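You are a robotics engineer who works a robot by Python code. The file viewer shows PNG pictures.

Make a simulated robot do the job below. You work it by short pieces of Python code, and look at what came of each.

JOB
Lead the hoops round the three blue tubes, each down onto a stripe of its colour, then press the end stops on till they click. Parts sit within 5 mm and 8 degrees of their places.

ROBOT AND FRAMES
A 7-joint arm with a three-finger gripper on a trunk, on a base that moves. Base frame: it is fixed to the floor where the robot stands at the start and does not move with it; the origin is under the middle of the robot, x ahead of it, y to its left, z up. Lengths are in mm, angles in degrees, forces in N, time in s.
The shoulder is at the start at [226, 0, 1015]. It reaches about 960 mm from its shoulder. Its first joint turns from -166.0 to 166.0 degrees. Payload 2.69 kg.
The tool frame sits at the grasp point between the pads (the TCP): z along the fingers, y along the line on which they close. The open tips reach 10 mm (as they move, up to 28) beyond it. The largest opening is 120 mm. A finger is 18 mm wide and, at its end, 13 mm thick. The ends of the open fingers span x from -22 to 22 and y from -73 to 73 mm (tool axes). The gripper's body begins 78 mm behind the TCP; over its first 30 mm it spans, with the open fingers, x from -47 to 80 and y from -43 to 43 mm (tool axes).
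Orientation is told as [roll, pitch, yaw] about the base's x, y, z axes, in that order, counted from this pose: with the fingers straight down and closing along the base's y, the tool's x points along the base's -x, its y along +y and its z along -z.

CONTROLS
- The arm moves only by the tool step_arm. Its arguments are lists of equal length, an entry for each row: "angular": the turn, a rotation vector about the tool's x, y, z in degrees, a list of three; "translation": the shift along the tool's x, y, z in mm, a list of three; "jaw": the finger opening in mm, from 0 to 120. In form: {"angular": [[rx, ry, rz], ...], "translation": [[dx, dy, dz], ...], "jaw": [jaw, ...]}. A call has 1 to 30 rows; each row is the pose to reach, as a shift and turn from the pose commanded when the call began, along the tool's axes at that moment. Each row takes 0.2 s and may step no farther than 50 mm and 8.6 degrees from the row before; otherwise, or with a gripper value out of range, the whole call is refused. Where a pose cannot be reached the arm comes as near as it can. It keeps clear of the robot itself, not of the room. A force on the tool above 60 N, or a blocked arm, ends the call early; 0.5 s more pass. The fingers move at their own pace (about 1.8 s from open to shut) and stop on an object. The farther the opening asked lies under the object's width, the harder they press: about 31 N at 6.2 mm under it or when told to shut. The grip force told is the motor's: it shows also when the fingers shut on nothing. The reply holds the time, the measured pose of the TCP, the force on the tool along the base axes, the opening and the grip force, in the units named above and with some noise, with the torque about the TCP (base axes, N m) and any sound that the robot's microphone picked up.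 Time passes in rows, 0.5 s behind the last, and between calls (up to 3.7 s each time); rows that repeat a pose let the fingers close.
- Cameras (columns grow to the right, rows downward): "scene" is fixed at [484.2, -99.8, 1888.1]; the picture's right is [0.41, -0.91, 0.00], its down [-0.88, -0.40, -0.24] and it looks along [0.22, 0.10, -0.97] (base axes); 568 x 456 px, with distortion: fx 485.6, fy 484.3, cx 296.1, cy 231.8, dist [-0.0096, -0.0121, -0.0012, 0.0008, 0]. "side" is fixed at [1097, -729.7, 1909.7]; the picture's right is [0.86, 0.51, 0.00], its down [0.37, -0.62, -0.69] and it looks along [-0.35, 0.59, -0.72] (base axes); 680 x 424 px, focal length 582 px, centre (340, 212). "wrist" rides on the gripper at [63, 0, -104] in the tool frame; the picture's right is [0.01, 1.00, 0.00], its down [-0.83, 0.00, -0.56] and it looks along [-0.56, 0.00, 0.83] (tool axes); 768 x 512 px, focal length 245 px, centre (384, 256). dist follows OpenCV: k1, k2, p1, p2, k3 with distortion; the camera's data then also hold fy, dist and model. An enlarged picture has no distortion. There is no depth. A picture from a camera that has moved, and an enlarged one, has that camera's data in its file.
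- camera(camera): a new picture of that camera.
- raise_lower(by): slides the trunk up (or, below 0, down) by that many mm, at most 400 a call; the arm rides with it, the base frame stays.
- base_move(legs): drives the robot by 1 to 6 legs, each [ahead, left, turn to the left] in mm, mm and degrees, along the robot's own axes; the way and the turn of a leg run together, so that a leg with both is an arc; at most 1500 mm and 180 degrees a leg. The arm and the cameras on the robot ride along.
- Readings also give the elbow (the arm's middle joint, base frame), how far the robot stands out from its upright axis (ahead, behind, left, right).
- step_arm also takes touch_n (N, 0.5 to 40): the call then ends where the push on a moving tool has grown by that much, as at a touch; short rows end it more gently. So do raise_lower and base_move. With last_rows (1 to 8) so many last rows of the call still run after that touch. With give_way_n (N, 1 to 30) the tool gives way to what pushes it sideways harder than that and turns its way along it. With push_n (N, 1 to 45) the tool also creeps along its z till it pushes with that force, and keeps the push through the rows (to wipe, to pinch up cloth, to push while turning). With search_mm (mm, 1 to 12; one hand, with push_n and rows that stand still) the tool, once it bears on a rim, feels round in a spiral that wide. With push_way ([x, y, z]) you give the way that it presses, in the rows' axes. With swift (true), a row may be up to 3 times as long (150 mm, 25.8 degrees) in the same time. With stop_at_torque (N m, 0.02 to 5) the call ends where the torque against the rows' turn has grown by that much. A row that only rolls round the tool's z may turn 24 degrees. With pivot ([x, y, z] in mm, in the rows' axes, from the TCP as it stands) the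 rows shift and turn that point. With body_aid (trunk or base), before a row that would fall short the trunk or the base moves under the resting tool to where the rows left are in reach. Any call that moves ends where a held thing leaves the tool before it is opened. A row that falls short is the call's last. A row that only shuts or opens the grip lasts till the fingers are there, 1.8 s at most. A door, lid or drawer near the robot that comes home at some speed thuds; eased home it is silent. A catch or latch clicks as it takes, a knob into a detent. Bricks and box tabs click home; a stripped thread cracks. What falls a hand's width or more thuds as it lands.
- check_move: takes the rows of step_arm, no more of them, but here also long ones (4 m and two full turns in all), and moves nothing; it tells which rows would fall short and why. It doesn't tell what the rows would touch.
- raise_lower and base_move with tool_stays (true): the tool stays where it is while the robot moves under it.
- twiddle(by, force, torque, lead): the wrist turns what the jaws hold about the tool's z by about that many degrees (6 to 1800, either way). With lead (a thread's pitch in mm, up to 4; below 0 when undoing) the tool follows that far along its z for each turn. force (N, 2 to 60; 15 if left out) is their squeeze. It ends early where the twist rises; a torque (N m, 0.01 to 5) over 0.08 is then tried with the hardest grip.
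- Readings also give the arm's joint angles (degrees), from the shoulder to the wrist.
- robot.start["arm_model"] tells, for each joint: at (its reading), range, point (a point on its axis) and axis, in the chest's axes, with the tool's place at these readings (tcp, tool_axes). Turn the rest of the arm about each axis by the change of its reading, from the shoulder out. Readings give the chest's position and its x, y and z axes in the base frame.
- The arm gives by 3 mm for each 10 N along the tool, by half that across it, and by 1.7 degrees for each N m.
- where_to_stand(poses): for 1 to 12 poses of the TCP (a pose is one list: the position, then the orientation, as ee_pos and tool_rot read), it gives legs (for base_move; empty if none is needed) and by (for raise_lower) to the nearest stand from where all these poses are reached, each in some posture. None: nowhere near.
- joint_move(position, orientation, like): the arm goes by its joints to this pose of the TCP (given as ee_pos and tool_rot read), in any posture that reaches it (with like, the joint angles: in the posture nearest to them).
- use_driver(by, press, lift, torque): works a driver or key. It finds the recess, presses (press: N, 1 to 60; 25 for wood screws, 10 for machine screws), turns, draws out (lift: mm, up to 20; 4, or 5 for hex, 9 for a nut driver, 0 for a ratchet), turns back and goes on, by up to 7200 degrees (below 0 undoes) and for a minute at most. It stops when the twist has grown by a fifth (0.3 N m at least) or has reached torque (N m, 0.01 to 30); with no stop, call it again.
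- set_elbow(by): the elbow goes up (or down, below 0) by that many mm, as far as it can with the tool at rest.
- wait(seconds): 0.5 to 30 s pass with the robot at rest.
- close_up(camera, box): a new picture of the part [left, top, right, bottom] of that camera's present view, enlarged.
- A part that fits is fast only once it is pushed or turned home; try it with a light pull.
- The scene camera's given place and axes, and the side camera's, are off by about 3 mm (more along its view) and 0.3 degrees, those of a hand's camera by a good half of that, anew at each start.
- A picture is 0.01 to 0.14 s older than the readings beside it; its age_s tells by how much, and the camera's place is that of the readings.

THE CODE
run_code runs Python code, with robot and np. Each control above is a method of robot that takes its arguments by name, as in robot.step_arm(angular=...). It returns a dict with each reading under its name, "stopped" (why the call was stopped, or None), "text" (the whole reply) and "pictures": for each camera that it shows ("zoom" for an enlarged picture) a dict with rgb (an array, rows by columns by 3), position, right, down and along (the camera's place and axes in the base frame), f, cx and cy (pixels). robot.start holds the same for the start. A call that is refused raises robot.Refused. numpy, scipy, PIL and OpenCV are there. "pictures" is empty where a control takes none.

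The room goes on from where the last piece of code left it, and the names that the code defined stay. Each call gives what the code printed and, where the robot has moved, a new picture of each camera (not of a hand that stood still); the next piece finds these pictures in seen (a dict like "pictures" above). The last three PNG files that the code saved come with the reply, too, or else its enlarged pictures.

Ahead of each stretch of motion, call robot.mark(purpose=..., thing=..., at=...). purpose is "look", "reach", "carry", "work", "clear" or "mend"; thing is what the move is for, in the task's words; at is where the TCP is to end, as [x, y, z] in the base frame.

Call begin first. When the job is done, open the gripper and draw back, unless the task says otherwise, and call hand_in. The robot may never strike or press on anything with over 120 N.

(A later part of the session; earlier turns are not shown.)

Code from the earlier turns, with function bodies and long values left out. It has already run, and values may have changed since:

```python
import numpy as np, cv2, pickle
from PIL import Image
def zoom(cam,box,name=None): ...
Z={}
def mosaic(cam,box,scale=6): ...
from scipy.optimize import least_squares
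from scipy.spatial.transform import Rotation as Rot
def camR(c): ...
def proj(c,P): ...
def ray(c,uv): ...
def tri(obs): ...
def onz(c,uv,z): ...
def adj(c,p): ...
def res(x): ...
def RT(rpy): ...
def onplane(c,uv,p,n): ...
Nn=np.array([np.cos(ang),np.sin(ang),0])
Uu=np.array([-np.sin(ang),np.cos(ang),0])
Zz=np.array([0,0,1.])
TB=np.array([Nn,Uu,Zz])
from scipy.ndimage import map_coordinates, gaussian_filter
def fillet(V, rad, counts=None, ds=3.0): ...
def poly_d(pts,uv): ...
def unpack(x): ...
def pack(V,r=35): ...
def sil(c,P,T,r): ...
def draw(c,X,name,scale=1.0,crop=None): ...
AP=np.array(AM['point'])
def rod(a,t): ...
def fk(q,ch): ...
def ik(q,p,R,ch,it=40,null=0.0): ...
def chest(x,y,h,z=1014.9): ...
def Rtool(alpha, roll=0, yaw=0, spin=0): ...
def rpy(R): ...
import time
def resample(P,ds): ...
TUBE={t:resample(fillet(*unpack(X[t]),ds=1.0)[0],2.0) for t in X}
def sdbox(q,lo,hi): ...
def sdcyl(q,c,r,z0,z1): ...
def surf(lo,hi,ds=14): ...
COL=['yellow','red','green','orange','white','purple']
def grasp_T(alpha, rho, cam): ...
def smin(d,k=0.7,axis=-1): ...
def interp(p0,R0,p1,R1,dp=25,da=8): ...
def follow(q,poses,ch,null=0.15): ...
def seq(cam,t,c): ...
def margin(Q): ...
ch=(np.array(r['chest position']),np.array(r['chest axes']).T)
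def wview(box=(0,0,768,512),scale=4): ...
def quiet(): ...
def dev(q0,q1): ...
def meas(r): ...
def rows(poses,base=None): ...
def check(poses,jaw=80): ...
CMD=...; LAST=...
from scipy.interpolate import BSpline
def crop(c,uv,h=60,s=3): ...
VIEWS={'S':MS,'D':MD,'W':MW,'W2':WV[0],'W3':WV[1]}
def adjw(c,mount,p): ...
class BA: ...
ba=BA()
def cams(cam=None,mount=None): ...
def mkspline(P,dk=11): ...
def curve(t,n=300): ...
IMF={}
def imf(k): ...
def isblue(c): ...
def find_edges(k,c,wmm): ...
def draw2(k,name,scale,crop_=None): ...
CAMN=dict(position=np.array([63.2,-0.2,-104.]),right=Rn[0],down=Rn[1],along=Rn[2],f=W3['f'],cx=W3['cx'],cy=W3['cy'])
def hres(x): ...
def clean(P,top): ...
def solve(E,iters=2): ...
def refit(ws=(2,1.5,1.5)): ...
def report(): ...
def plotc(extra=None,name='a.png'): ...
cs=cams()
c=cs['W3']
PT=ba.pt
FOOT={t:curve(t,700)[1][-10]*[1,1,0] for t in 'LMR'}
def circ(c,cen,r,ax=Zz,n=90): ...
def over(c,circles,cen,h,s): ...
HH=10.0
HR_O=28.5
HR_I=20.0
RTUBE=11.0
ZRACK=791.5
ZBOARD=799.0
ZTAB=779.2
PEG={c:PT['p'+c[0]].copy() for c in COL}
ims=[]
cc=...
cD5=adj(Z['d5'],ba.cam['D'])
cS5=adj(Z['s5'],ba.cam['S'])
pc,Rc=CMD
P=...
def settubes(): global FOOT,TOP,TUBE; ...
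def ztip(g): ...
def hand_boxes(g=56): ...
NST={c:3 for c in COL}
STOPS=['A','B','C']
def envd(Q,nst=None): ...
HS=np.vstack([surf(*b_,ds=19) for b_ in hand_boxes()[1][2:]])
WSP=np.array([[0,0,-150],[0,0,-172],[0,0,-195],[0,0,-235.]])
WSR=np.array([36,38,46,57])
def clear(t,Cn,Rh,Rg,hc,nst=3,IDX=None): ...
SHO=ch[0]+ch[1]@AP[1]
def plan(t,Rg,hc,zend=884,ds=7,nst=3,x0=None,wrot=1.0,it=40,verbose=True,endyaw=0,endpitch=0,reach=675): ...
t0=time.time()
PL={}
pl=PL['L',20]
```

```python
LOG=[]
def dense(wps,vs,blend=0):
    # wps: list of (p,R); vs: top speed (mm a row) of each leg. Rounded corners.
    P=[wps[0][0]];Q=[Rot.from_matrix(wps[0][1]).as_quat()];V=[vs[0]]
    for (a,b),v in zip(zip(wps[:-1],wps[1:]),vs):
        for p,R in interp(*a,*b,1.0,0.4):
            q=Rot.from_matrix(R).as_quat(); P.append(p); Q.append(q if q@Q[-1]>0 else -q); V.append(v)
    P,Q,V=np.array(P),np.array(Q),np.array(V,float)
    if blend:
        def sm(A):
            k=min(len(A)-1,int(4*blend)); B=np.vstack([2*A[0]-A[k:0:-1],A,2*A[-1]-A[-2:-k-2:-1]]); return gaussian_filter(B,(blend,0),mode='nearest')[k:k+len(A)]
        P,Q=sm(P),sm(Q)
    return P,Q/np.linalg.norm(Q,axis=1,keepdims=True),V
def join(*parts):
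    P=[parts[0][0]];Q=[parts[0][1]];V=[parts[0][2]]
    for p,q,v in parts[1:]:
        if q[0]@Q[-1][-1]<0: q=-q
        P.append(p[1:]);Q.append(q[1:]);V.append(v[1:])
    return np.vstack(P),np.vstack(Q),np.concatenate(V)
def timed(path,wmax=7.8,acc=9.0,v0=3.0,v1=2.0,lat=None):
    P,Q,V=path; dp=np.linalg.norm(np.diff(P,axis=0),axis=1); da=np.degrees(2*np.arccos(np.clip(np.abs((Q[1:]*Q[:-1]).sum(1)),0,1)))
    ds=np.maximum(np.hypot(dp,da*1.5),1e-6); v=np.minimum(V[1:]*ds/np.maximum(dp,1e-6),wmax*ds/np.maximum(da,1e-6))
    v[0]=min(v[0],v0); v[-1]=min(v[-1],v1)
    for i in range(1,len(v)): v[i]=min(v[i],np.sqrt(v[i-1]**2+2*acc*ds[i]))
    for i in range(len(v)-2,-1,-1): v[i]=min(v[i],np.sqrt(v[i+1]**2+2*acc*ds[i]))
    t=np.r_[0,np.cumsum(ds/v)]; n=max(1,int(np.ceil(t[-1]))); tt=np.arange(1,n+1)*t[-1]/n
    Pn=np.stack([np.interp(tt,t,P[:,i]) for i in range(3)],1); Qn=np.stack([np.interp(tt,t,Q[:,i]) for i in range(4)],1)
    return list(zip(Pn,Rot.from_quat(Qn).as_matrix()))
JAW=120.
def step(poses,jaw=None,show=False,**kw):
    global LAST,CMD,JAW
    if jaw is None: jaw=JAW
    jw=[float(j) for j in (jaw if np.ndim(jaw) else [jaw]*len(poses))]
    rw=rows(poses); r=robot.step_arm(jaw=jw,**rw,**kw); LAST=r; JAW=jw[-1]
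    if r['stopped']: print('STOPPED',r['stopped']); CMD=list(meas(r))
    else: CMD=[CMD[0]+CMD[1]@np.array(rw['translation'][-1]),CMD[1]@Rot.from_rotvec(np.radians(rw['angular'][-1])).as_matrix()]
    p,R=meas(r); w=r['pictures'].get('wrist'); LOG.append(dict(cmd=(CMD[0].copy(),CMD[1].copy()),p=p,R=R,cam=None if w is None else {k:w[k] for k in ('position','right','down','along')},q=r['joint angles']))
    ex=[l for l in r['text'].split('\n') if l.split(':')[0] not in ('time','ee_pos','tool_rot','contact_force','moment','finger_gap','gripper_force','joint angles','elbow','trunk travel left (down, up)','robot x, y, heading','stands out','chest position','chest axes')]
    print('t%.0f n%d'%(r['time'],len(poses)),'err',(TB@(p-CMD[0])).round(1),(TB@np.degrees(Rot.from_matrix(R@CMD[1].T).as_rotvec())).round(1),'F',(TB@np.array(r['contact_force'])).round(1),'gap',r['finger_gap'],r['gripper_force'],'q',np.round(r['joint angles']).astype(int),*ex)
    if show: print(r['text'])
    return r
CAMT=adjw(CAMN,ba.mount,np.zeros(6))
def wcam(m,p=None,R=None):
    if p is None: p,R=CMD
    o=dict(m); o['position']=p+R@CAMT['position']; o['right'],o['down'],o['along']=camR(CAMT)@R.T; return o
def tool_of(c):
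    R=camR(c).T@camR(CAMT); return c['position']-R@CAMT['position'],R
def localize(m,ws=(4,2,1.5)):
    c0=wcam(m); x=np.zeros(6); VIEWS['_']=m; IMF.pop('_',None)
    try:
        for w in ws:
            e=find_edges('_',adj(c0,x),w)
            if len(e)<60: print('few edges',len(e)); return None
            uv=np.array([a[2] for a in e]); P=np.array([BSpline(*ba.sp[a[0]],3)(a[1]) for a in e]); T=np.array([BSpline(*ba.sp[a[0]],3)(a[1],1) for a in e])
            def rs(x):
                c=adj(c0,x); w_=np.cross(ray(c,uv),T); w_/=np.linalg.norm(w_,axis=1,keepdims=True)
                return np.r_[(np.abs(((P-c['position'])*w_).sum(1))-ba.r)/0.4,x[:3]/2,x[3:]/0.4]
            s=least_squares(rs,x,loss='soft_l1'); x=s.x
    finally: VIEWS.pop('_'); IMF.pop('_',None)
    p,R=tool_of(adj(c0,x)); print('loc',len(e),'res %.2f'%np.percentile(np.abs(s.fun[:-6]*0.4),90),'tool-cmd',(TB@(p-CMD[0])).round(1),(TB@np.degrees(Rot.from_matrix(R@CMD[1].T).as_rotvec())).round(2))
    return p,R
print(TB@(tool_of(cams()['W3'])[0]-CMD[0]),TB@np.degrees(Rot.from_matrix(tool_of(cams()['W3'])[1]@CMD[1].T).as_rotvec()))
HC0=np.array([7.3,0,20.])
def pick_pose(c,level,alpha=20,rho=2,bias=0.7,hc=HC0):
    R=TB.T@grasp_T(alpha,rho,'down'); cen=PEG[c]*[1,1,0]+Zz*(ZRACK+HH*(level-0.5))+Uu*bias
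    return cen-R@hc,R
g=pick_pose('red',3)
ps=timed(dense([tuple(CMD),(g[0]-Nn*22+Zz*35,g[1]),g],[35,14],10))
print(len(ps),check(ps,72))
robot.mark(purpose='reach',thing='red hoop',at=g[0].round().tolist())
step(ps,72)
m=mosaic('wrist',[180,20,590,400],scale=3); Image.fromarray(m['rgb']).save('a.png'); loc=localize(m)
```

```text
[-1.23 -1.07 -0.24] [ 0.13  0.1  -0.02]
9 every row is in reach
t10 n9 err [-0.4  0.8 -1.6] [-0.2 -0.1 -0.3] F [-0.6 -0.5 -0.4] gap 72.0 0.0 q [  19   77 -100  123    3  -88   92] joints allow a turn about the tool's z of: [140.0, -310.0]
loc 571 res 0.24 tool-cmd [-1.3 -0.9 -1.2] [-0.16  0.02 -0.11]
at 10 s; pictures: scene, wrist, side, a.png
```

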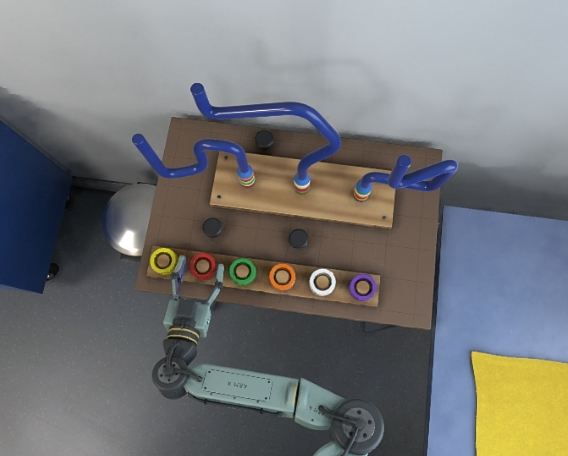

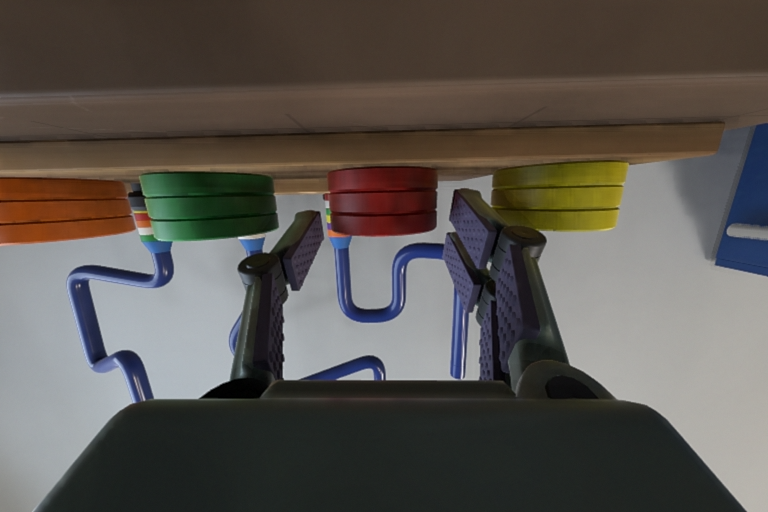

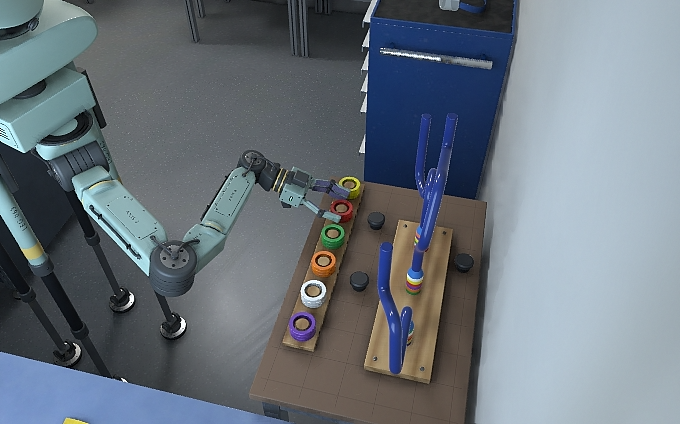

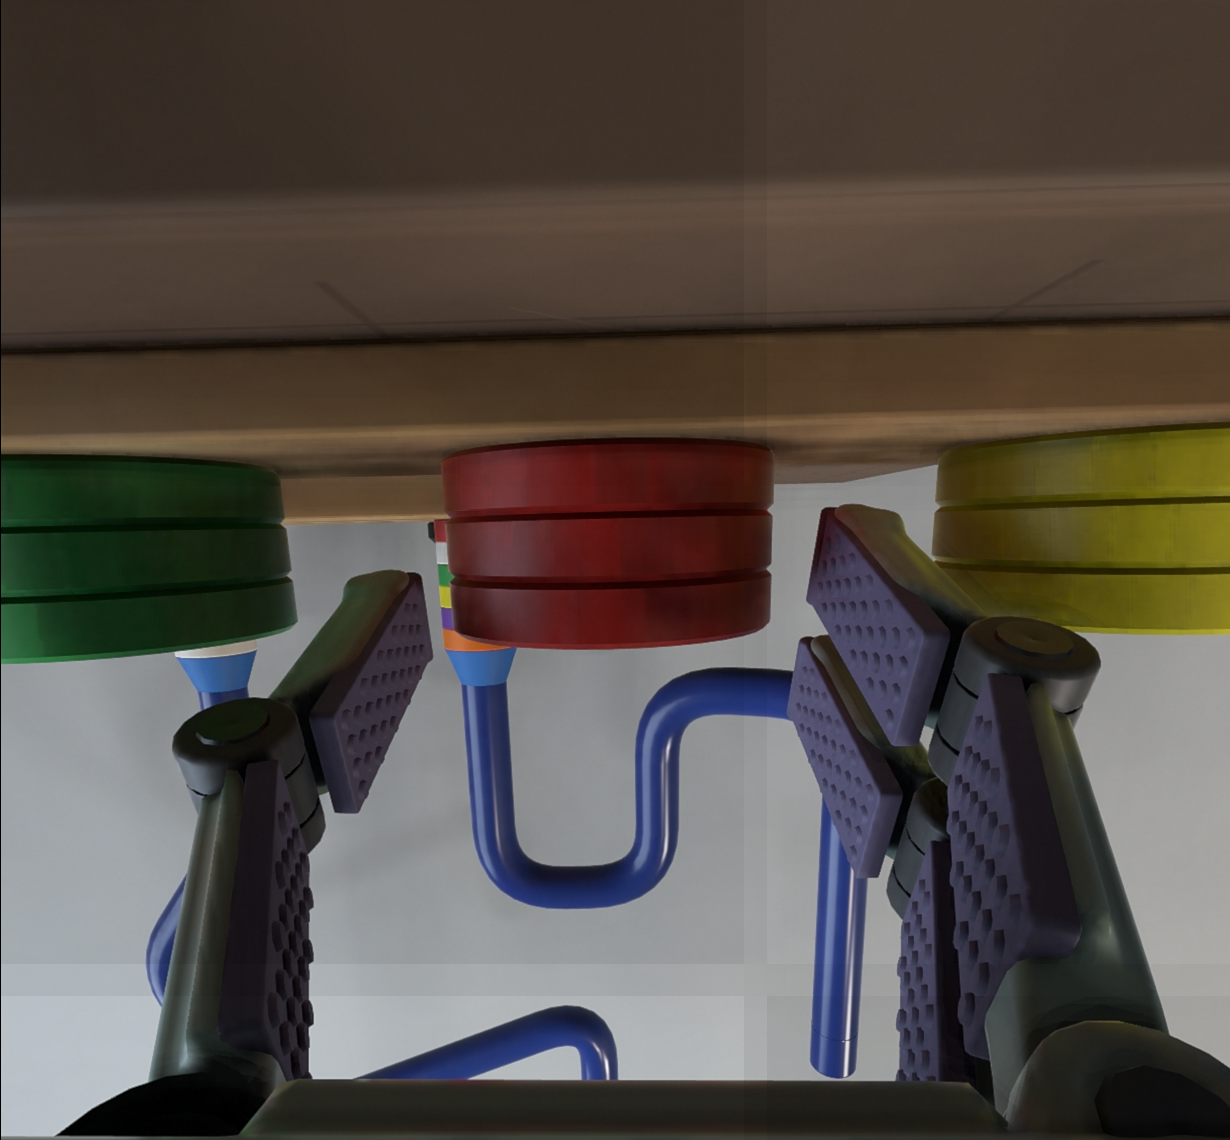

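```python
CMD=list(loc)
def ring_pts(c,cen,ax,n=72):
    # outline points of a hoop that can be seen: (3D point, kind)
    v=c['position']-cen; h=v@ax; e1=v-h*ax; d=np.linalg.norm(e1); e1/=d; e2=np.cross(ax,e1); ph=np.arccos(HR_O/d)
    out=[]
    for sg in (1,-1):
        seen_=sg*h>HH/2
        a=np.linspace(-ph,ph,n//2)*0.93 if not seen_ else np.linspace(ph+0.15,2*np.pi-ph-0.15,n//2)
        out.append(cen+sg*(HH/2)*ax+(HR_O-0.8)*(np.cos(a)[:,None]*e1+np.sin(a)[:,None]*e2))
    for sg in (1,-1):
        out.append(cen+HR_O*(np.cos(ph)*e1+sg*np.sin(ph)*e2)+np.linspace(-3.5,3.5,8)[:,None]*ax)
    return out
def dots(im,c,pts,col=(0,255,255),s=1):
    for p in proj(c,pts): cv2.circle(im,(int(round(p[0]*4)),int(round(p[1]*4))),5,col,-1,cv2.LINE_AA,2)
m=mosaic('wrist',[290,150,490,300],scale=6); c=wcam(m); im=m['rgb'].copy()
for lv in (1,2,3): dots(im,c,np.vstack(ring_pts(c,PEG['red']*[1,1,0]+Zz*(ZRACK+HH*(lv-.5)),Zz)))
zt=ztip(72)
for x,y in [(9,-36),(-9,-36),(22,36),(4,36),(-4,36),(-22,36)]: dots(im,c,(CMD[0]+CMD[1]@[x,y,zt])[None],(255,255,0)); dots(im,c,(CMD[0]+CMD[1]@[x,y,zt-48])[None],(255,255,0))
Image.fromarray(im).save('a.png'); print(zt,(PEG['red']*[1,1,0]+Zz*(ZRACK+25)-CMD[0])@CMD[1])
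```

```text
24.992327988630336 [ 5.74  0.3  20.81]
at 10 s; pictures: a.png
```

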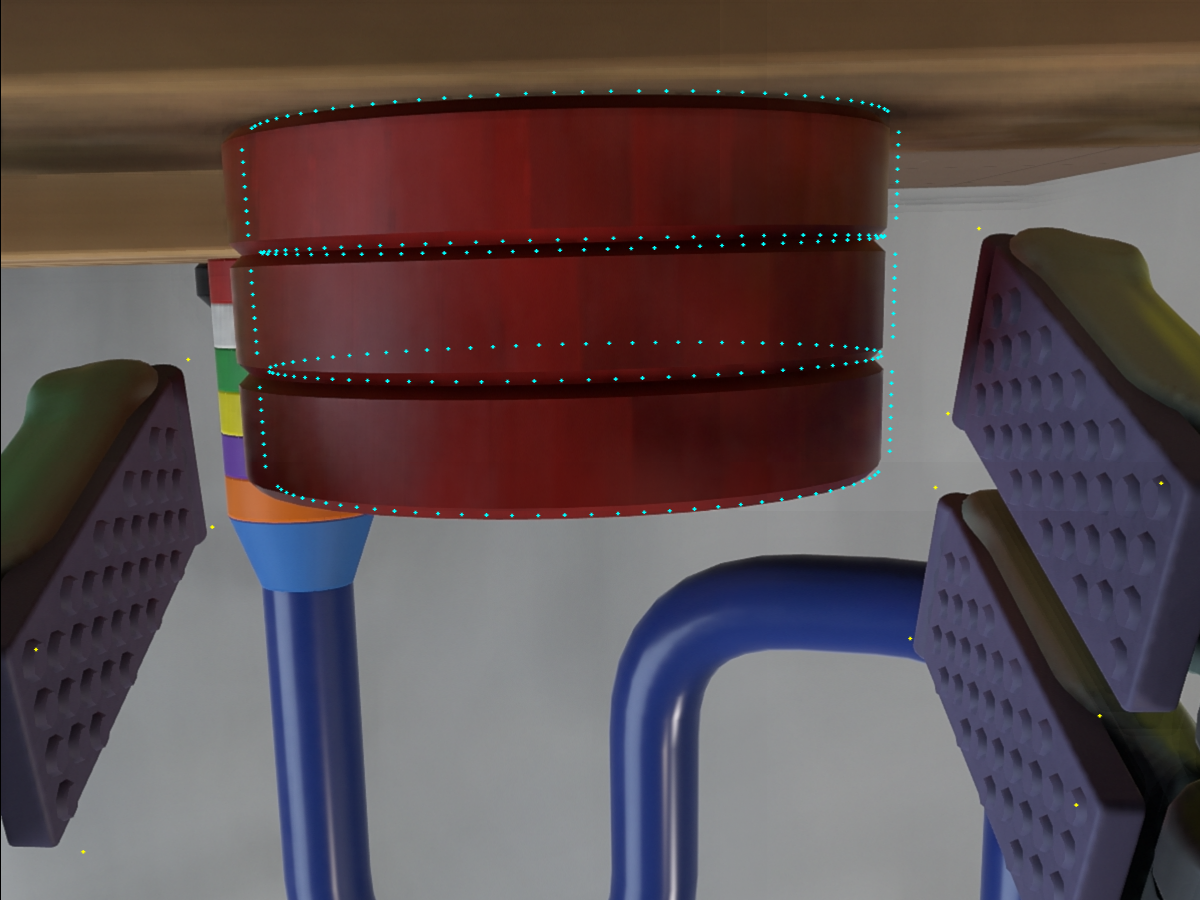

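```python
_a=np.linspace(0,2*np.pi,240,endpoint=False)
def ring_cloud(cen,ax,prof=None):
    e1=np.cross(ax,[0.3,0.9,0.1]); e1/=np.linalg.norm(e1); e2=np.cross(ax,e1); U=np.cos(_a)[:,None]*e1+np.sin(_a)[:,None]*e2
    return np.vstack([cen+U*r+ax*h for r,h in (prof or [(27.5,5),(28.5,4),(28.5,-4),(27.5,-5)])])
def fit_ring(c,cen,ax,free_axis=True,ws=(3,1.5,0.7,0.4),keep=None,name=None,prof=None,sig=(3,8)):
    im=cv2.GaussianBlur(np.sqrt(c['rgb'].astype(np.float32))*16,(0,0),1.0); H,W=im.shape[:2]; pxmm=c['f']/((cen-c['position'])@c['along'])
    e1=np.cross(ax,[0.3,0.9,0.1]); e1/=np.linalg.norm(e1); e2=np.cross(ax,e1); x=np.zeros(5)
    def pose(x):
        a=ax+np.radians(x[3])*e1+np.radians(x[4])*e2 if free_axis else ax; return cen+x[:3],a/np.linalg.norm(a)
    for w in ws:
        hull=cv2.convexHull(proj(c,ring_cloud(*pose(x),prof)).astype(np.float32))[:,0].astype(float); hull=resample(np.c_[np.vstack([hull,hull[:1]]),np.zeros(len(hull)+1)],pxmm*0.6)[:-1,:2]
        tg=np.roll(hull,-1,0)-np.roll(hull,1,0); nr=np.c_[tg[:,1],-tg[:,0]]/np.linalg.norm(tg,axis=1,keepdims=True); nr*=np.sign(((hull-hull.mean(0))*nr).sum(1))[:,None]
        if keep is not None: k=keep(hull,nr); hull,nr=hull[k],nr[k]
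        a=np.arange(-w*pxmm-2,w*pxmm+2.01,0.5); xy=(hull[:,None]+a[None,:,None]*nr[:,None]).astype(np.float32)
        pr=cv2.remap(im,xy[...,0],xy[...,1],cv2.INTER_LINEAR,borderMode=cv2.BORDER_REPLICATE); g=np.linalg.norm(np.gradient(pr,axis=1),axis=2); g=gaussian_filter(g,(0.8,0.5)); j=g.argmax(1)
        ok=(g.max(1)>1.2)&(j>0)&(j<len(a)-1); ed=(hull+a[j][:,None]*nr)[ok]; n_=nr[ok]; wt=np.where(np.abs(n_[:,0])>0.8,2.0,1.0)
        def rs(x): return np.r_[wt*((proj(c,ring_cloud(*pose(x),prof))@n_.T).max(0)-(ed*n_).sum(1))/pxmm/0.15,x[:3]/sig[0],x[3:]/sig[1]]
        s=least_squares(rs,x,loss='cauchy',diff_step=None,x_scale=1.0); x=s.x
    r=np.abs(s.fun[:-5]/wt*0.15); q=(r<0.2).sum()/len(hull)
    if name:
        o=(np.sqrt(c['rgb'].astype(np.float32))*16).clip(0,255).astype(np.uint8).copy()
        for p in cv2.convexHull(proj(c,ring_cloud(*pose(x),prof)).astype(np.float32))[::4,0]: cv2.circle(o,(int(round(p[0]*4)),int(round(p[1]*4))),5,(0,255,255),-1,cv2.LINE_AA,2)
        Image.fromarray(o).resize((o.shape[1]//2,o.shape[0]//2),Image.LANCZOS).save(name)
    return (*pose(x),q)
def wzoom(box=(300,160,470,274)): return zoom('wrist',box)
cen,ax,q=fit_ring(wcam(wzoom()),PEG['red']*[1,1,0]+Zz*(ZRACK+25),Zz,False,keep=lambda h,n:n[:,1]>-0.3)
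print('top hoop',TB@cen,q,'peg',TB@PEG['red'])
dPEG=(cen-PEG['red'])*[1,1,0]
for c_ in COL: PEG[c_]=PEG[c_]+dPEG
HC0=np.array([7.3,0,19.])
g=pick_pose('red',3); print(TB@(g[0]-CMD[0]))
robot.mark(purpose='reach',thing='red hoop',at=g[0].round().tolist())
step([g]*3,[64,53,53])
```

```text
top hoop [589.71   1.03 816.49] 0.9224806201550387 peg [591.61   2.25 817.5 ]
[-0.61 -0.33  1.19]
t11 n3 err [1.1 0.1 2. ] [ 0.1 -0.   0.2] F [-0.3 -0.5 -0.5] gap 57.7 18.1 q [  20   77 -100  124    3  -88   92] mean force: [-0.41, 0.15, 0.31] joints allow a turn about the tool's z of: [140.0, -310.0]
at 11 s; pictures: scene, wrist, side, 161_zoom.png
```

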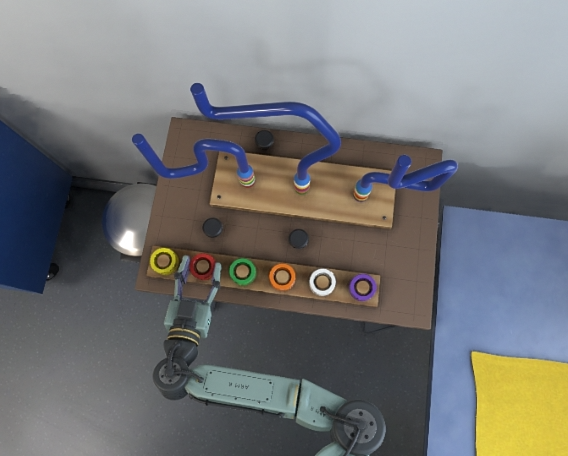

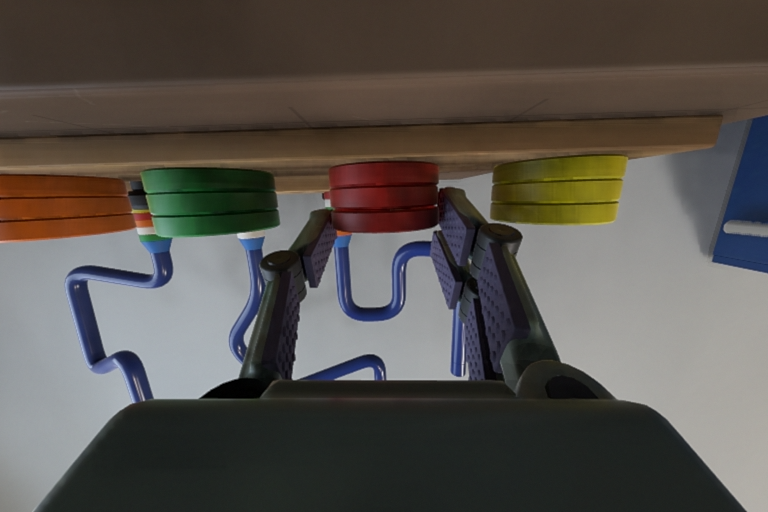

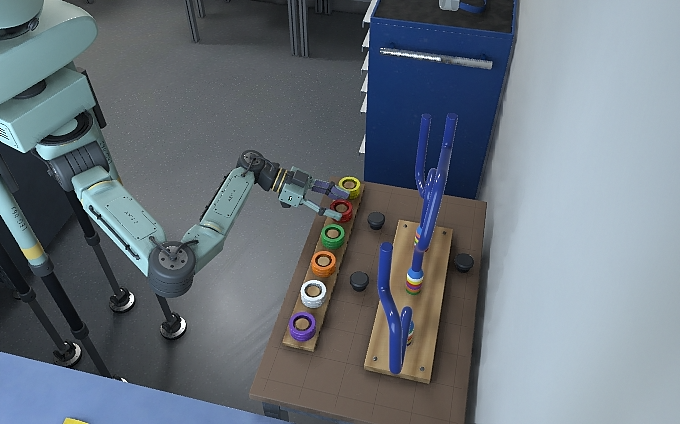

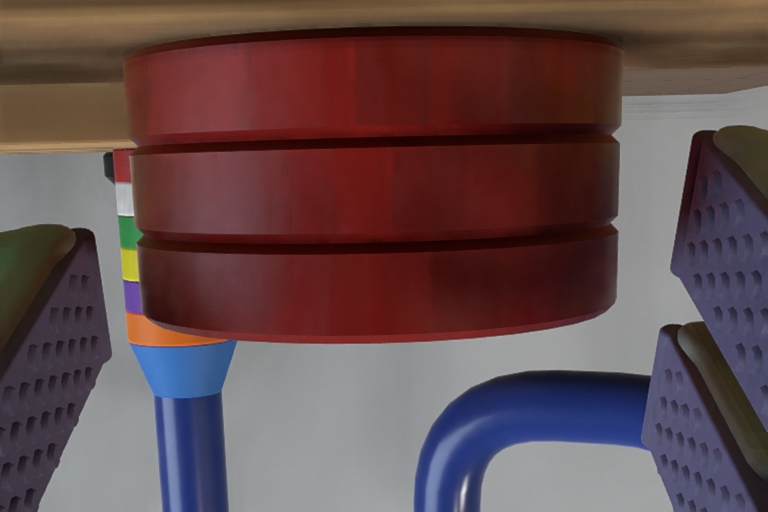

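```python
HR_O=29.0
def ring_cloud(cen,ax,prof=None):
    e1=np.cross(ax,[0.3,0.9,0.1]); e1/=np.linalg.norm(e1); e2=np.cross(ax,e1); U=np.cos(_a)[:,None]*e1+np.sin(_a)[:,None]*e2
    return np.vstack([cen+U*r+ax*h for r,h in (prof or [(28,5),(29,4),(29,-4),(28,-5)])])
z=wzoom(); cen,ax,q=fit_ring(wcam(z),PEG['red']*[1,1,0]+Zz*(ZRACK+25),Zz,False,keep=lambda h,n:n[:,1]>-0.3)
print(TB@cen,q,(cen-CMD[0])@CMD[1])
Image.fromarray((np.sqrt(z['rgb'].astype(np.float32))*16).clip(0,255).astype(np.uint8)).save('a.png')
Z['x']=zoom('side',[300,180,380,235],'b.png'); Z['x']=zoom('scene',[160,240,250,310],'c.png')
```

```text
[590.75   1.63 816.41] 0.9453125 [ 7.02 -0.1  21.01]
at 11 s; pictures: a.png, b.png, c.png
```

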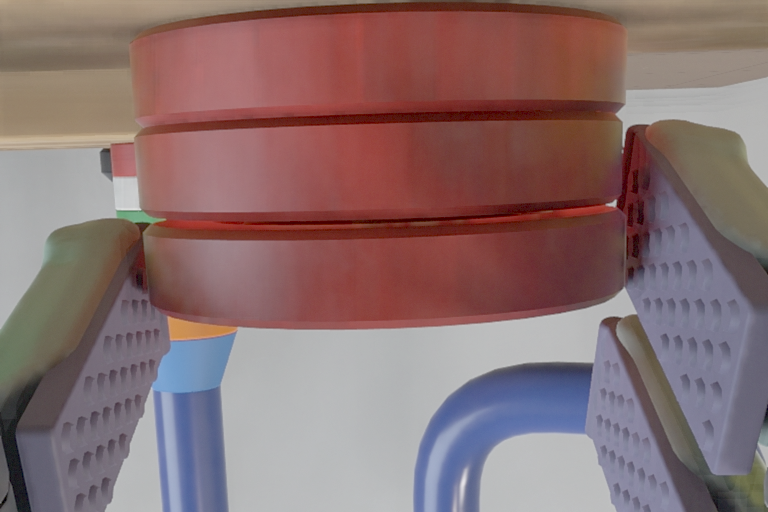

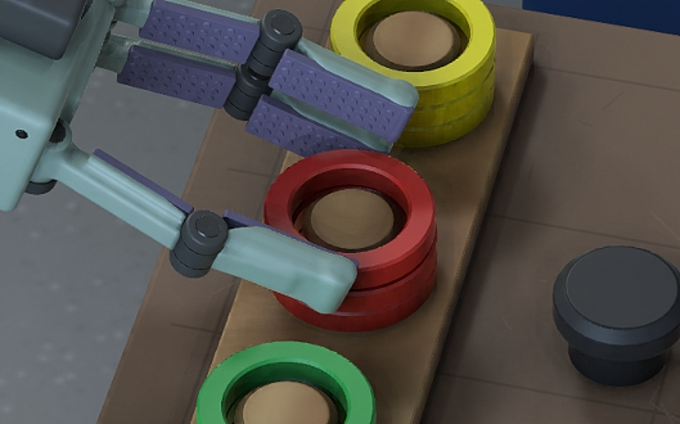

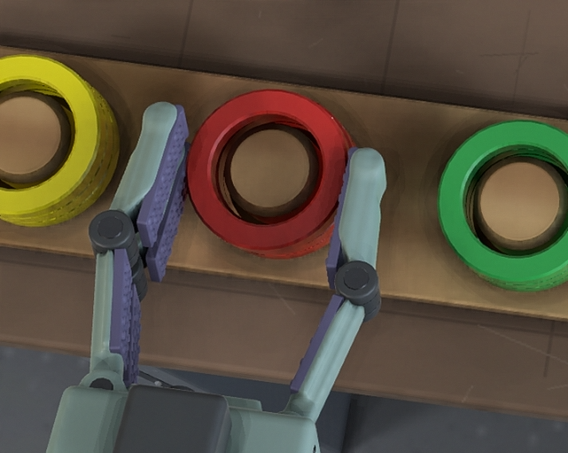

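```python
for c_ in COL: PEG[c_]=PT['p'+c_[0]]+np.array([-0.3,-1.0,0])@TB
def carry_path(t,Rg,hc,above=20):
    Rt=TB.T@Rg; p1=TOP[t]+Zz*above-Rt@hc; p,R=CMD
    lift=(p+Zz*(ZRACK+45-(p+R@hc)[2]),R); up=(lift[0]+Zz*25,R)
    return join(dense([(p,R),lift],[9]),dense([lift,up,(p1-Nn*62+Zz*4,Rt),(p1,Rt)],[25,42,22],12))
hc=np.array([7.0,0,21.])
ps=timed(carry_path('L',grasp_T(20,0,'down'),hc)); print(len(ps),check(ps,53))
robot.mark(purpose='carry',thing='red hoop',at=ps[-1][0].round().tolist())
step(ps,[53]*6+[49.5]*(len(ps)-6))
z=wzoom((295,150,475,270)); zt_=dict(z); zt_.update({k:CAMT[k] for k in ('position','right','down','along')})
AX0=grasp_T(20,0,'down').T@Zz
hc1,ax1,q=fit_ring(zt_,hc,AX0,name='a.png'); print(hc1,ax1,q,'alpha',np.degrees(np.arctan2(-ax1[2],-ax1[0])),'roll',np.degrees(np.arcsin(ax1[1])))
```

```text
16 every row is in reach
t14 n16 err [0.4 0.4 2.7] [ 0.1 -0.4  0. ] F [-0.4 -0.4 -0.4] gap 57.7 29.8 q [ -9  98 -75  73  30 -75  65] joints allow a turn about the tool's z of: [180.0, -250.0]
[ 6.81 -0.08 20.95] [-0.94  0.04 -0.35] 0.9393939393939394 alpha 20.587442352055877 roll 2.335997532246174
at 14 s; pictures: scene, wrist, side, a.png
```

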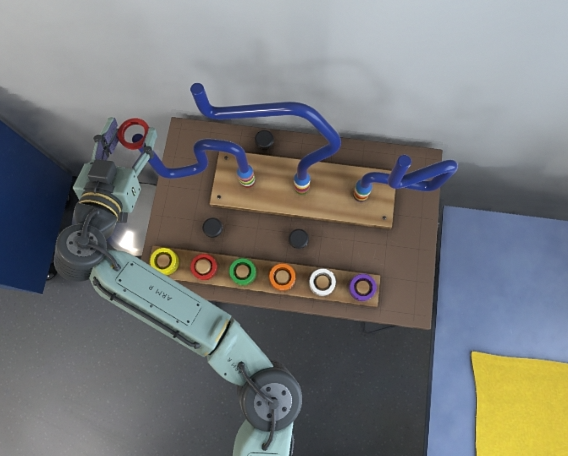

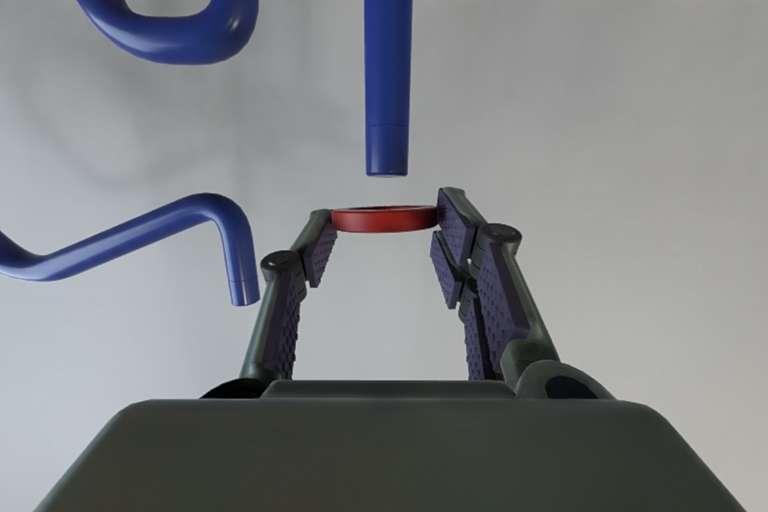

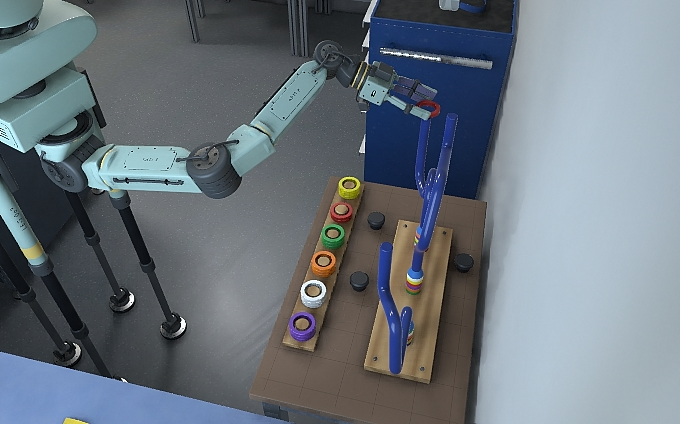

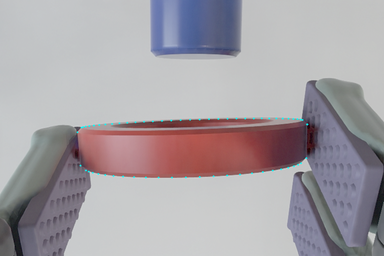

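```python
def Rg_of(ax):
    x=np.array([0,0,1.])-ax*ax[2]; x/=np.linalg.norm(x); return np.array([x,np.cross(ax,x),ax])
m=mosaic('wrist',[0,0,560,340],scale=3); loc=localize(m)
print('read - loc',TB@(LOG[-1]['p']-loc[0]),'cam - loc',TB@(tool_of(adjw({**m,**LOG[-1]['cam']},ba.mount,np.zeros(6)))[0]-loc[0]))
VIEWS['W4']=m; ba.cam['W4']=np.zeros(6)
Rg=Rg_of(ax1); print(Rg-grasp_T(20,2,'down'))
pl=plan('L',Rg,hc1,x0=PL['L',20]['x'])
from scipy.interpolate import CubicSpline
def plan_path(pl,Rg=None,hc=None,vmax=22):
    Rg=pl['Rg'] if Rg is None else Rg; hc=pl['hc'] if hc is None else hc
    n=len(pl['C']); s=np.linspace(0,n-1,(n-1)*8+1); C=CubicSpline(np.arange(n),pl['C'])(s); e=CubicSpline(np.arange(n),pl['x'][:,2:5])(s)
    Rt=TB.T@Rot.from_euler('XYZ',e,degrees=True).as_matrix()@Rg; P=C-Rt@hc; Q=Rot.from_matrix(Rt).as_quat()
    for i in range(1,len(Q)):
        if Q[i]@Q[i-1]<0: Q[i]=-Q[i]
    T=np.gradient(C,axis=0); L=np.linalg.norm(T,axis=1); T/=L[:,None]; kap=gaussian_filter(np.linalg.norm(np.gradient(T,axis=0),axis=1)/L,4)
    return P,Q,np.minimum(vmax,np.sqrt(2.2/np.maximum(kap,1e-4)))
pp=plan_path(pl); path=join(dense([tuple(loc),(pp[0][0],Rot.from_quat(pp[1][0]).as_matrix())],[12]),pp)
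ps=timed(path,acc=4); print(len(ps))
print(robot.check_move(jaw=[49.5]*len(ps[::3]),**rows(ps[::3],loc))['text'])
quiet()
```

```text
loc 390 res 0.12 tool-cmd [-0.3 -0.6  2.1] [ 0.1  -0.17 -0.02]
Traceback (most recent call last):
  File "code35", line 5, in <module>
    print('read - loc',TB@(LOG[-1]['p']-loc[0]),'cam - loc',TB@(tool_of(adjw({**m,**LOG[-1]['cam']},ba.mount,np.zeros(6)))[0]-loc[0]))
                                                                             ^^^^^^^^^^^^^^^^^^^^^^
TypeError: 'NoneType' object is not a mapping
at 14 s; pictures: 177_zoom.png, 178_zoom.png, 179_zoom.png
```

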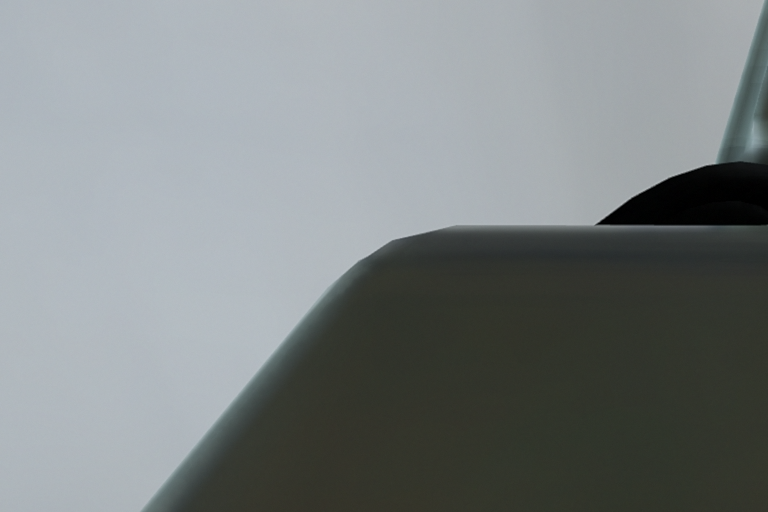

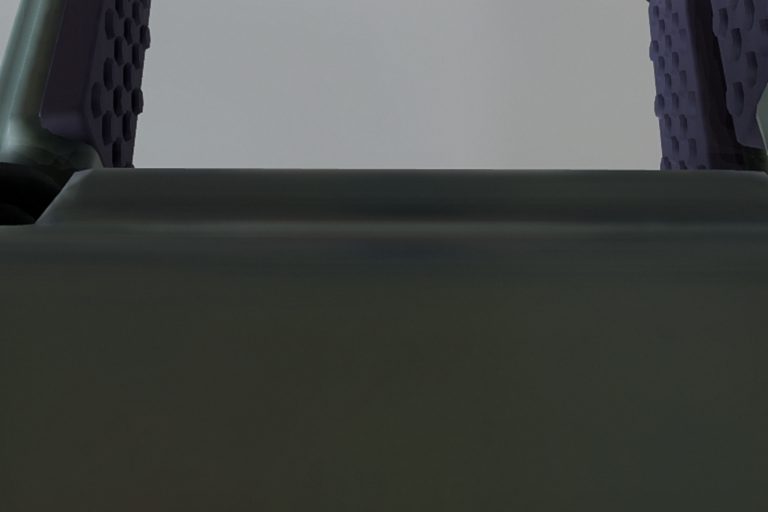

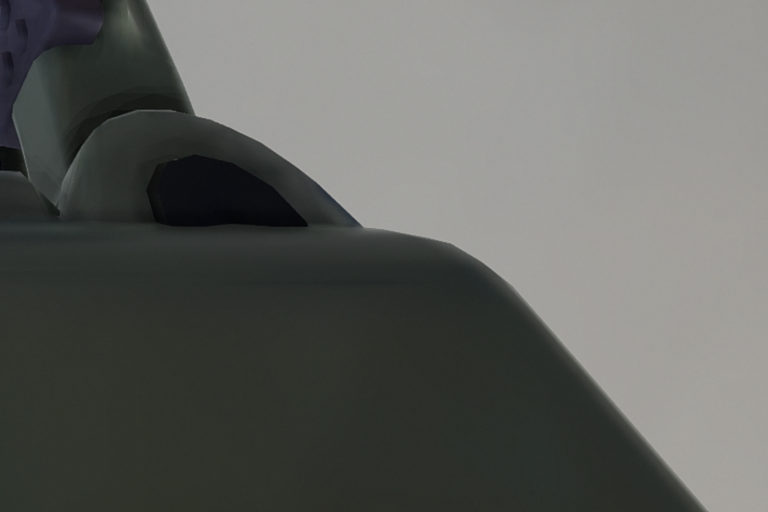

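```python
_zoom0=zoom
def zoom(cam,box,name=None):
    z=robot.close_up(camera=cam,box=list(map(int,box)))['pictures']['zoom']
    if name: Image.fromarray(z['rgb']).save(name)
    return z
quiet()
def shift_cmd(dp,dr=(0,0,0)):
    global CMD
    CMD=[CMD[0]+np.array(dp)@TB,Rot.from_rotvec(np.radians(np.array(dr,float)@TB)).as_matrix()@CMD[1]]
shift_cmd((-0.1,-0.3,1.0),(0.13,-0.02,0.02))
VIEWS['W4']=m; ba.cam['W4']=np.zeros(6)
Rg=Rg_of(ax1)
pl=plan('L',Rg,hc1,x0=PL['L',20]['x'])
from scipy.interpolate import CubicSpline
def plan_path(pl,Rg=None,hc=None,vmax=22):
    Rg=pl['Rg'] if Rg is None else Rg; hc=pl['hc'] if hc is None else hc
    n=len(pl['C']); s=np.linspace(0,n-1,(n-1)*8+1); C=CubicSpline(np.arange(n),pl['C'])(s); e=CubicSpline(np.arange(n),pl['x'][:,2:5])(s)
    Rt=TB.T@Rot.from_euler('XYZ',e,degrees=True).as_matrix()@Rg; P=C-Rt@hc; Q=Rot.from_matrix(Rt).as_quat()
    for i in range(1,len(Q)):
        if Q[i]@Q[i-1]<0: Q[i]=-Q[i]
    T=np.gradient(C,axis=0); L=np.linalg.norm(T,axis=1); T/=L[:,None]; kap=gaussian_filter(np.linalg.norm(np.gradient(T,axis=0),axis=1)/L,4)
    return P,Q,np.minimum(vmax,np.sqrt(2.2/np.maximum(kap,1e-4)))
pp=plan_path(pl); path=join(dense([tuple(CMD),(pp[0][0],Rot.from_quat(pp[1][0]).as_matrix())],[12]),pp)
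ps=timed(path,acc=4); print(len(ps))
print(check(ps[2::3],49.5))
Q,E=follow(np.array(LAST['joint angles']),ps,ch,0.0); print(Q[::5].round().astype(int),E.max())
print(np.array([TB@fk(q,ch)[2][3] for q in Q[::8]]).round())
```

```text
L it 8 cost 121 hoop 5.3 finger 5.5 body 15.2 env 16.0 roll -176.0 0.0 pitch -20.0 -0.0 yaw -1.0 32.0
61
every row is in reach
[[  -9   98  -75   73   30  -75   66]
 [  -7   91  -79   78   23  -74   74]
 [  -6   86  -91   81    8  -72   78]
 [  -8   92 -106   79    6  -72   56]
 [  -9   99 -120   80    8  -70   32]
 [ -12  106 -133   80   12  -67    5]
 [ -18  112 -146   79   16  -68  -23]
 [ -17  117 -137   76   35  -65  -34]
 [ -15  116 -124   65   57  -67  -28]
 [   0  116 -110   72   63  -56   -5]
 [  16  108  -99   80   63  -38   16]
 [  20   90  -88   86   35  -43   59]
 [  14   83  -87   85   19  -57   75]] 0.029345688998565846
[[ 365. -195. 1074.]
 [ 368. -214.  993.]
 [ 370. -200. 1021.]
 [ 364. -190. 1084.]
 [ 348. -145. 1134.]
 [ 341. -164. 1156.]
 [ 322. -304. 1146.]
 [ 323. -358.  996.]]
at 14 s; pictures: scene, wrist, side, q.png
```

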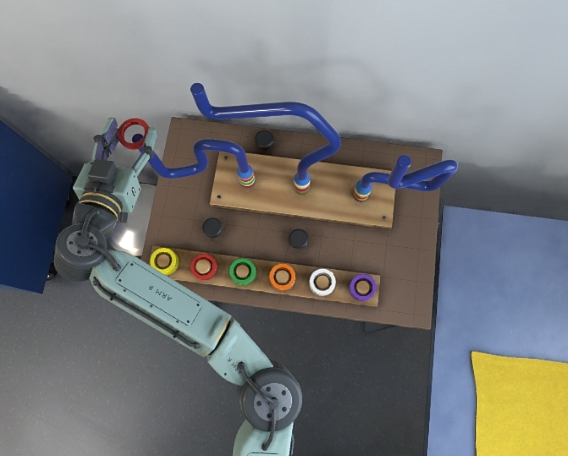

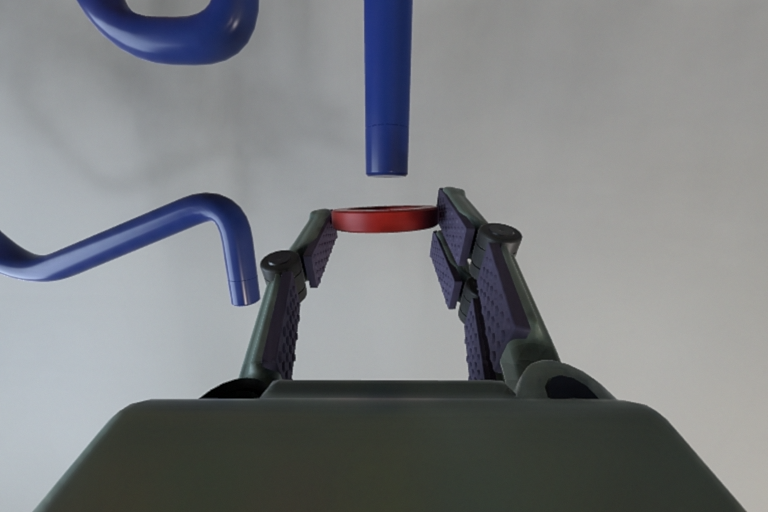

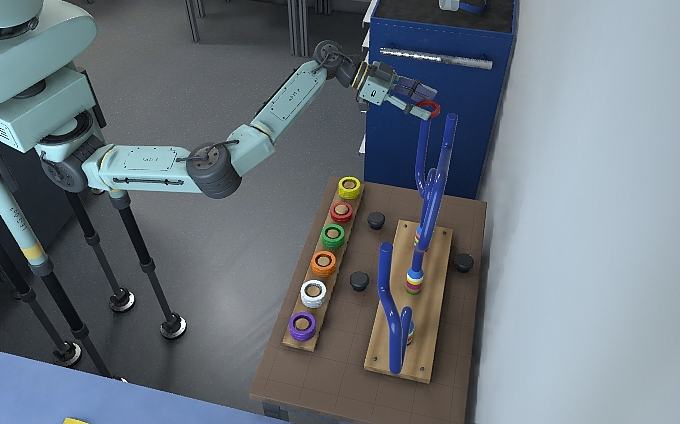

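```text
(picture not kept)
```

```python
def sub(path,a,b): return tuple(x[a:b] for x in path)
def pose_at(path,i): return path[0][i],Rot.from_quat(path[1][i]).as_matrix()
def inhand(hc,ax,name=None,box=(295,150,475,270)):
    z=dict(zoom('wrist',box)); z.update({k:CAMT[k] for k in ('position','right','down','along')})
    h,a,q=fit_ring(z,hc,ax,name=name); print('in hand',h.round(1),'alpha %.1f roll %.1f q %.2f'%(np.degrees(np.arctan2(-a[2],-a[0])),np.degrees(np.arcsin(a[1])),q)); return h,a,q
i1=int(np.argmin(pl['x'][:,2]))*8
p1=timed(join(dense([tuple(CMD),pose_at(pp,0)],[12]),sub(pp,0,i1+1)),acc=4); p2=timed(sub(pp,i1,None),acc=4); print(len(p1),len(p2))
robot.mark(purpose='carry',thing='red hoop',at=(FOOT['L']+Zz*806-(TB.T@Rg)@hc1).round().tolist())
step(p1[:30]) if len(p1)<=30 else (step(p1[:15]),step(p1[15:]))
h,a,q=inhand(hc1,ax1,'a.png')
m=mosaic('wrist',[0,0,768,340],scale=3); loc=localize(m); M5=m
```

```text
35 30
t18 n15 err [0.9 1.8 1.2] [-0.1  0.   0. ] F [ 0.7  0.4 -0.2] gap 57.7 30.3 q [  -8   90 -104   79    6  -72   62] joints allow a turn about the tool's z of: [170.0, -260.0]
t22 n20 err [2.  1.4 1.2] [ 0.1  0.2 -0.2] F [-0.5 -0.6  0.2] gap 57.7 30.0 q [  -8  102 -124   78    6  -72  -53] joints allow a turn about the tool's z of: [290.0, -130.0]
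in hand [ 5.8 -0.  20.7] alpha 22.9 roll 2.3 q 0.59
loc 456 res 0.20 tool-cmd [ 0.  -0.4  0.3] [-0.01  0.12 -0.04]
at 22 s; pictures: scene, wrist, side, a.png
```

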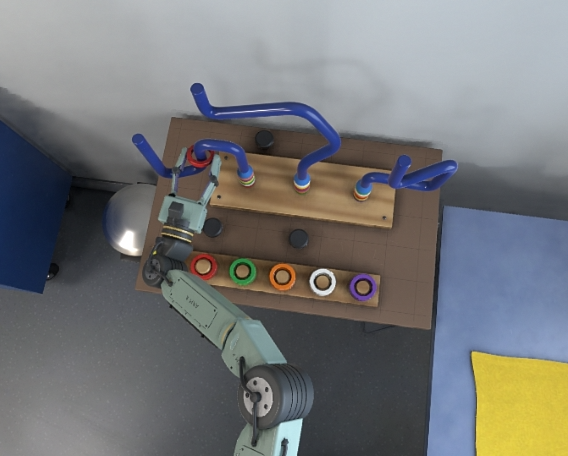

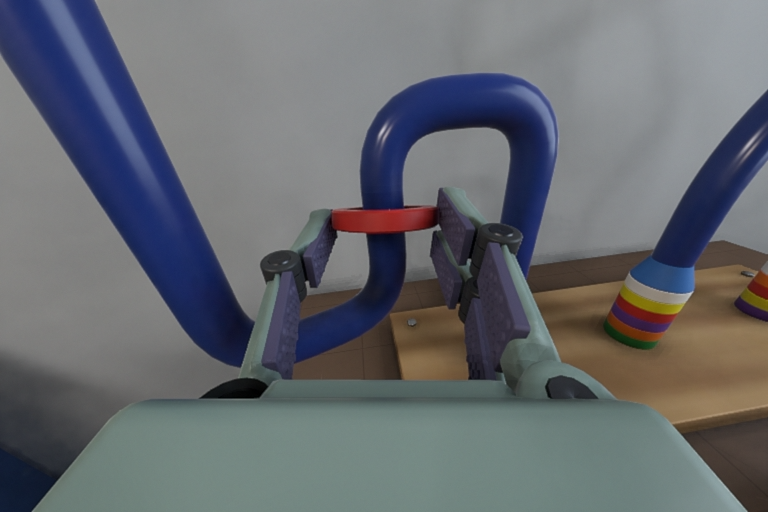

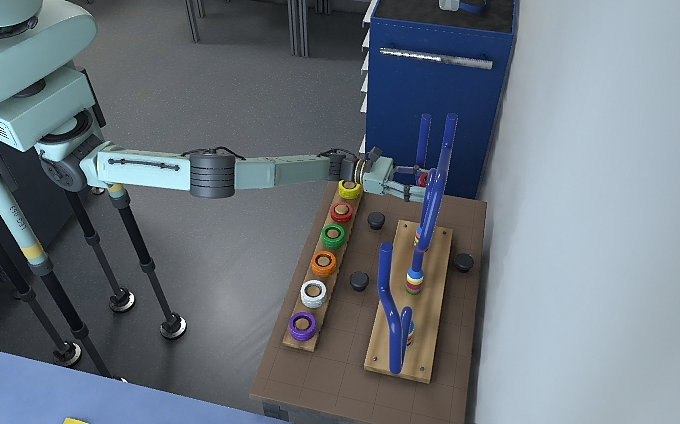

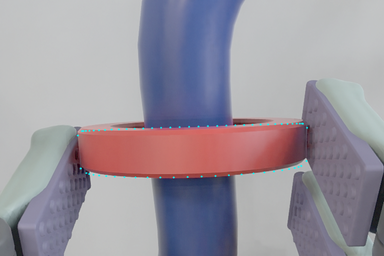

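```python
VIEWS['W5']=M5; ba.cam['W5']=np.zeros(6)
step(p2)
m=mosaic('wrist',[0,0,768,340],scale=3); loc=localize(m); M6=m
Z['x']=zoom('wrist',[295,110,475,270],'a.png'); Z['x']=zoom('side',[380,195,470,255],'b.png')
print('hoop - foot',TB@(loc[0]+loc[1]@hc1-FOOT['L']))
```

```text
t29 n30 err [1.6 1.1 0.6] [ 0.1 -0.   0. ] F [0.6 0.5 0.1] gap 57.7 30.3 q [  7  60 -59  85   6 -61  49] joints allow a turn about the tool's z of: [320.0, -300.0]
loc 179 res 0.09 tool-cmd [-0.  -0.2  0.2] [-0.01  0.07 -0.  ]
hoop - foot [ -0.03  -0.23 883.05]
at 29 s; pictures: scene, wrist, side, a.png, b.png
```

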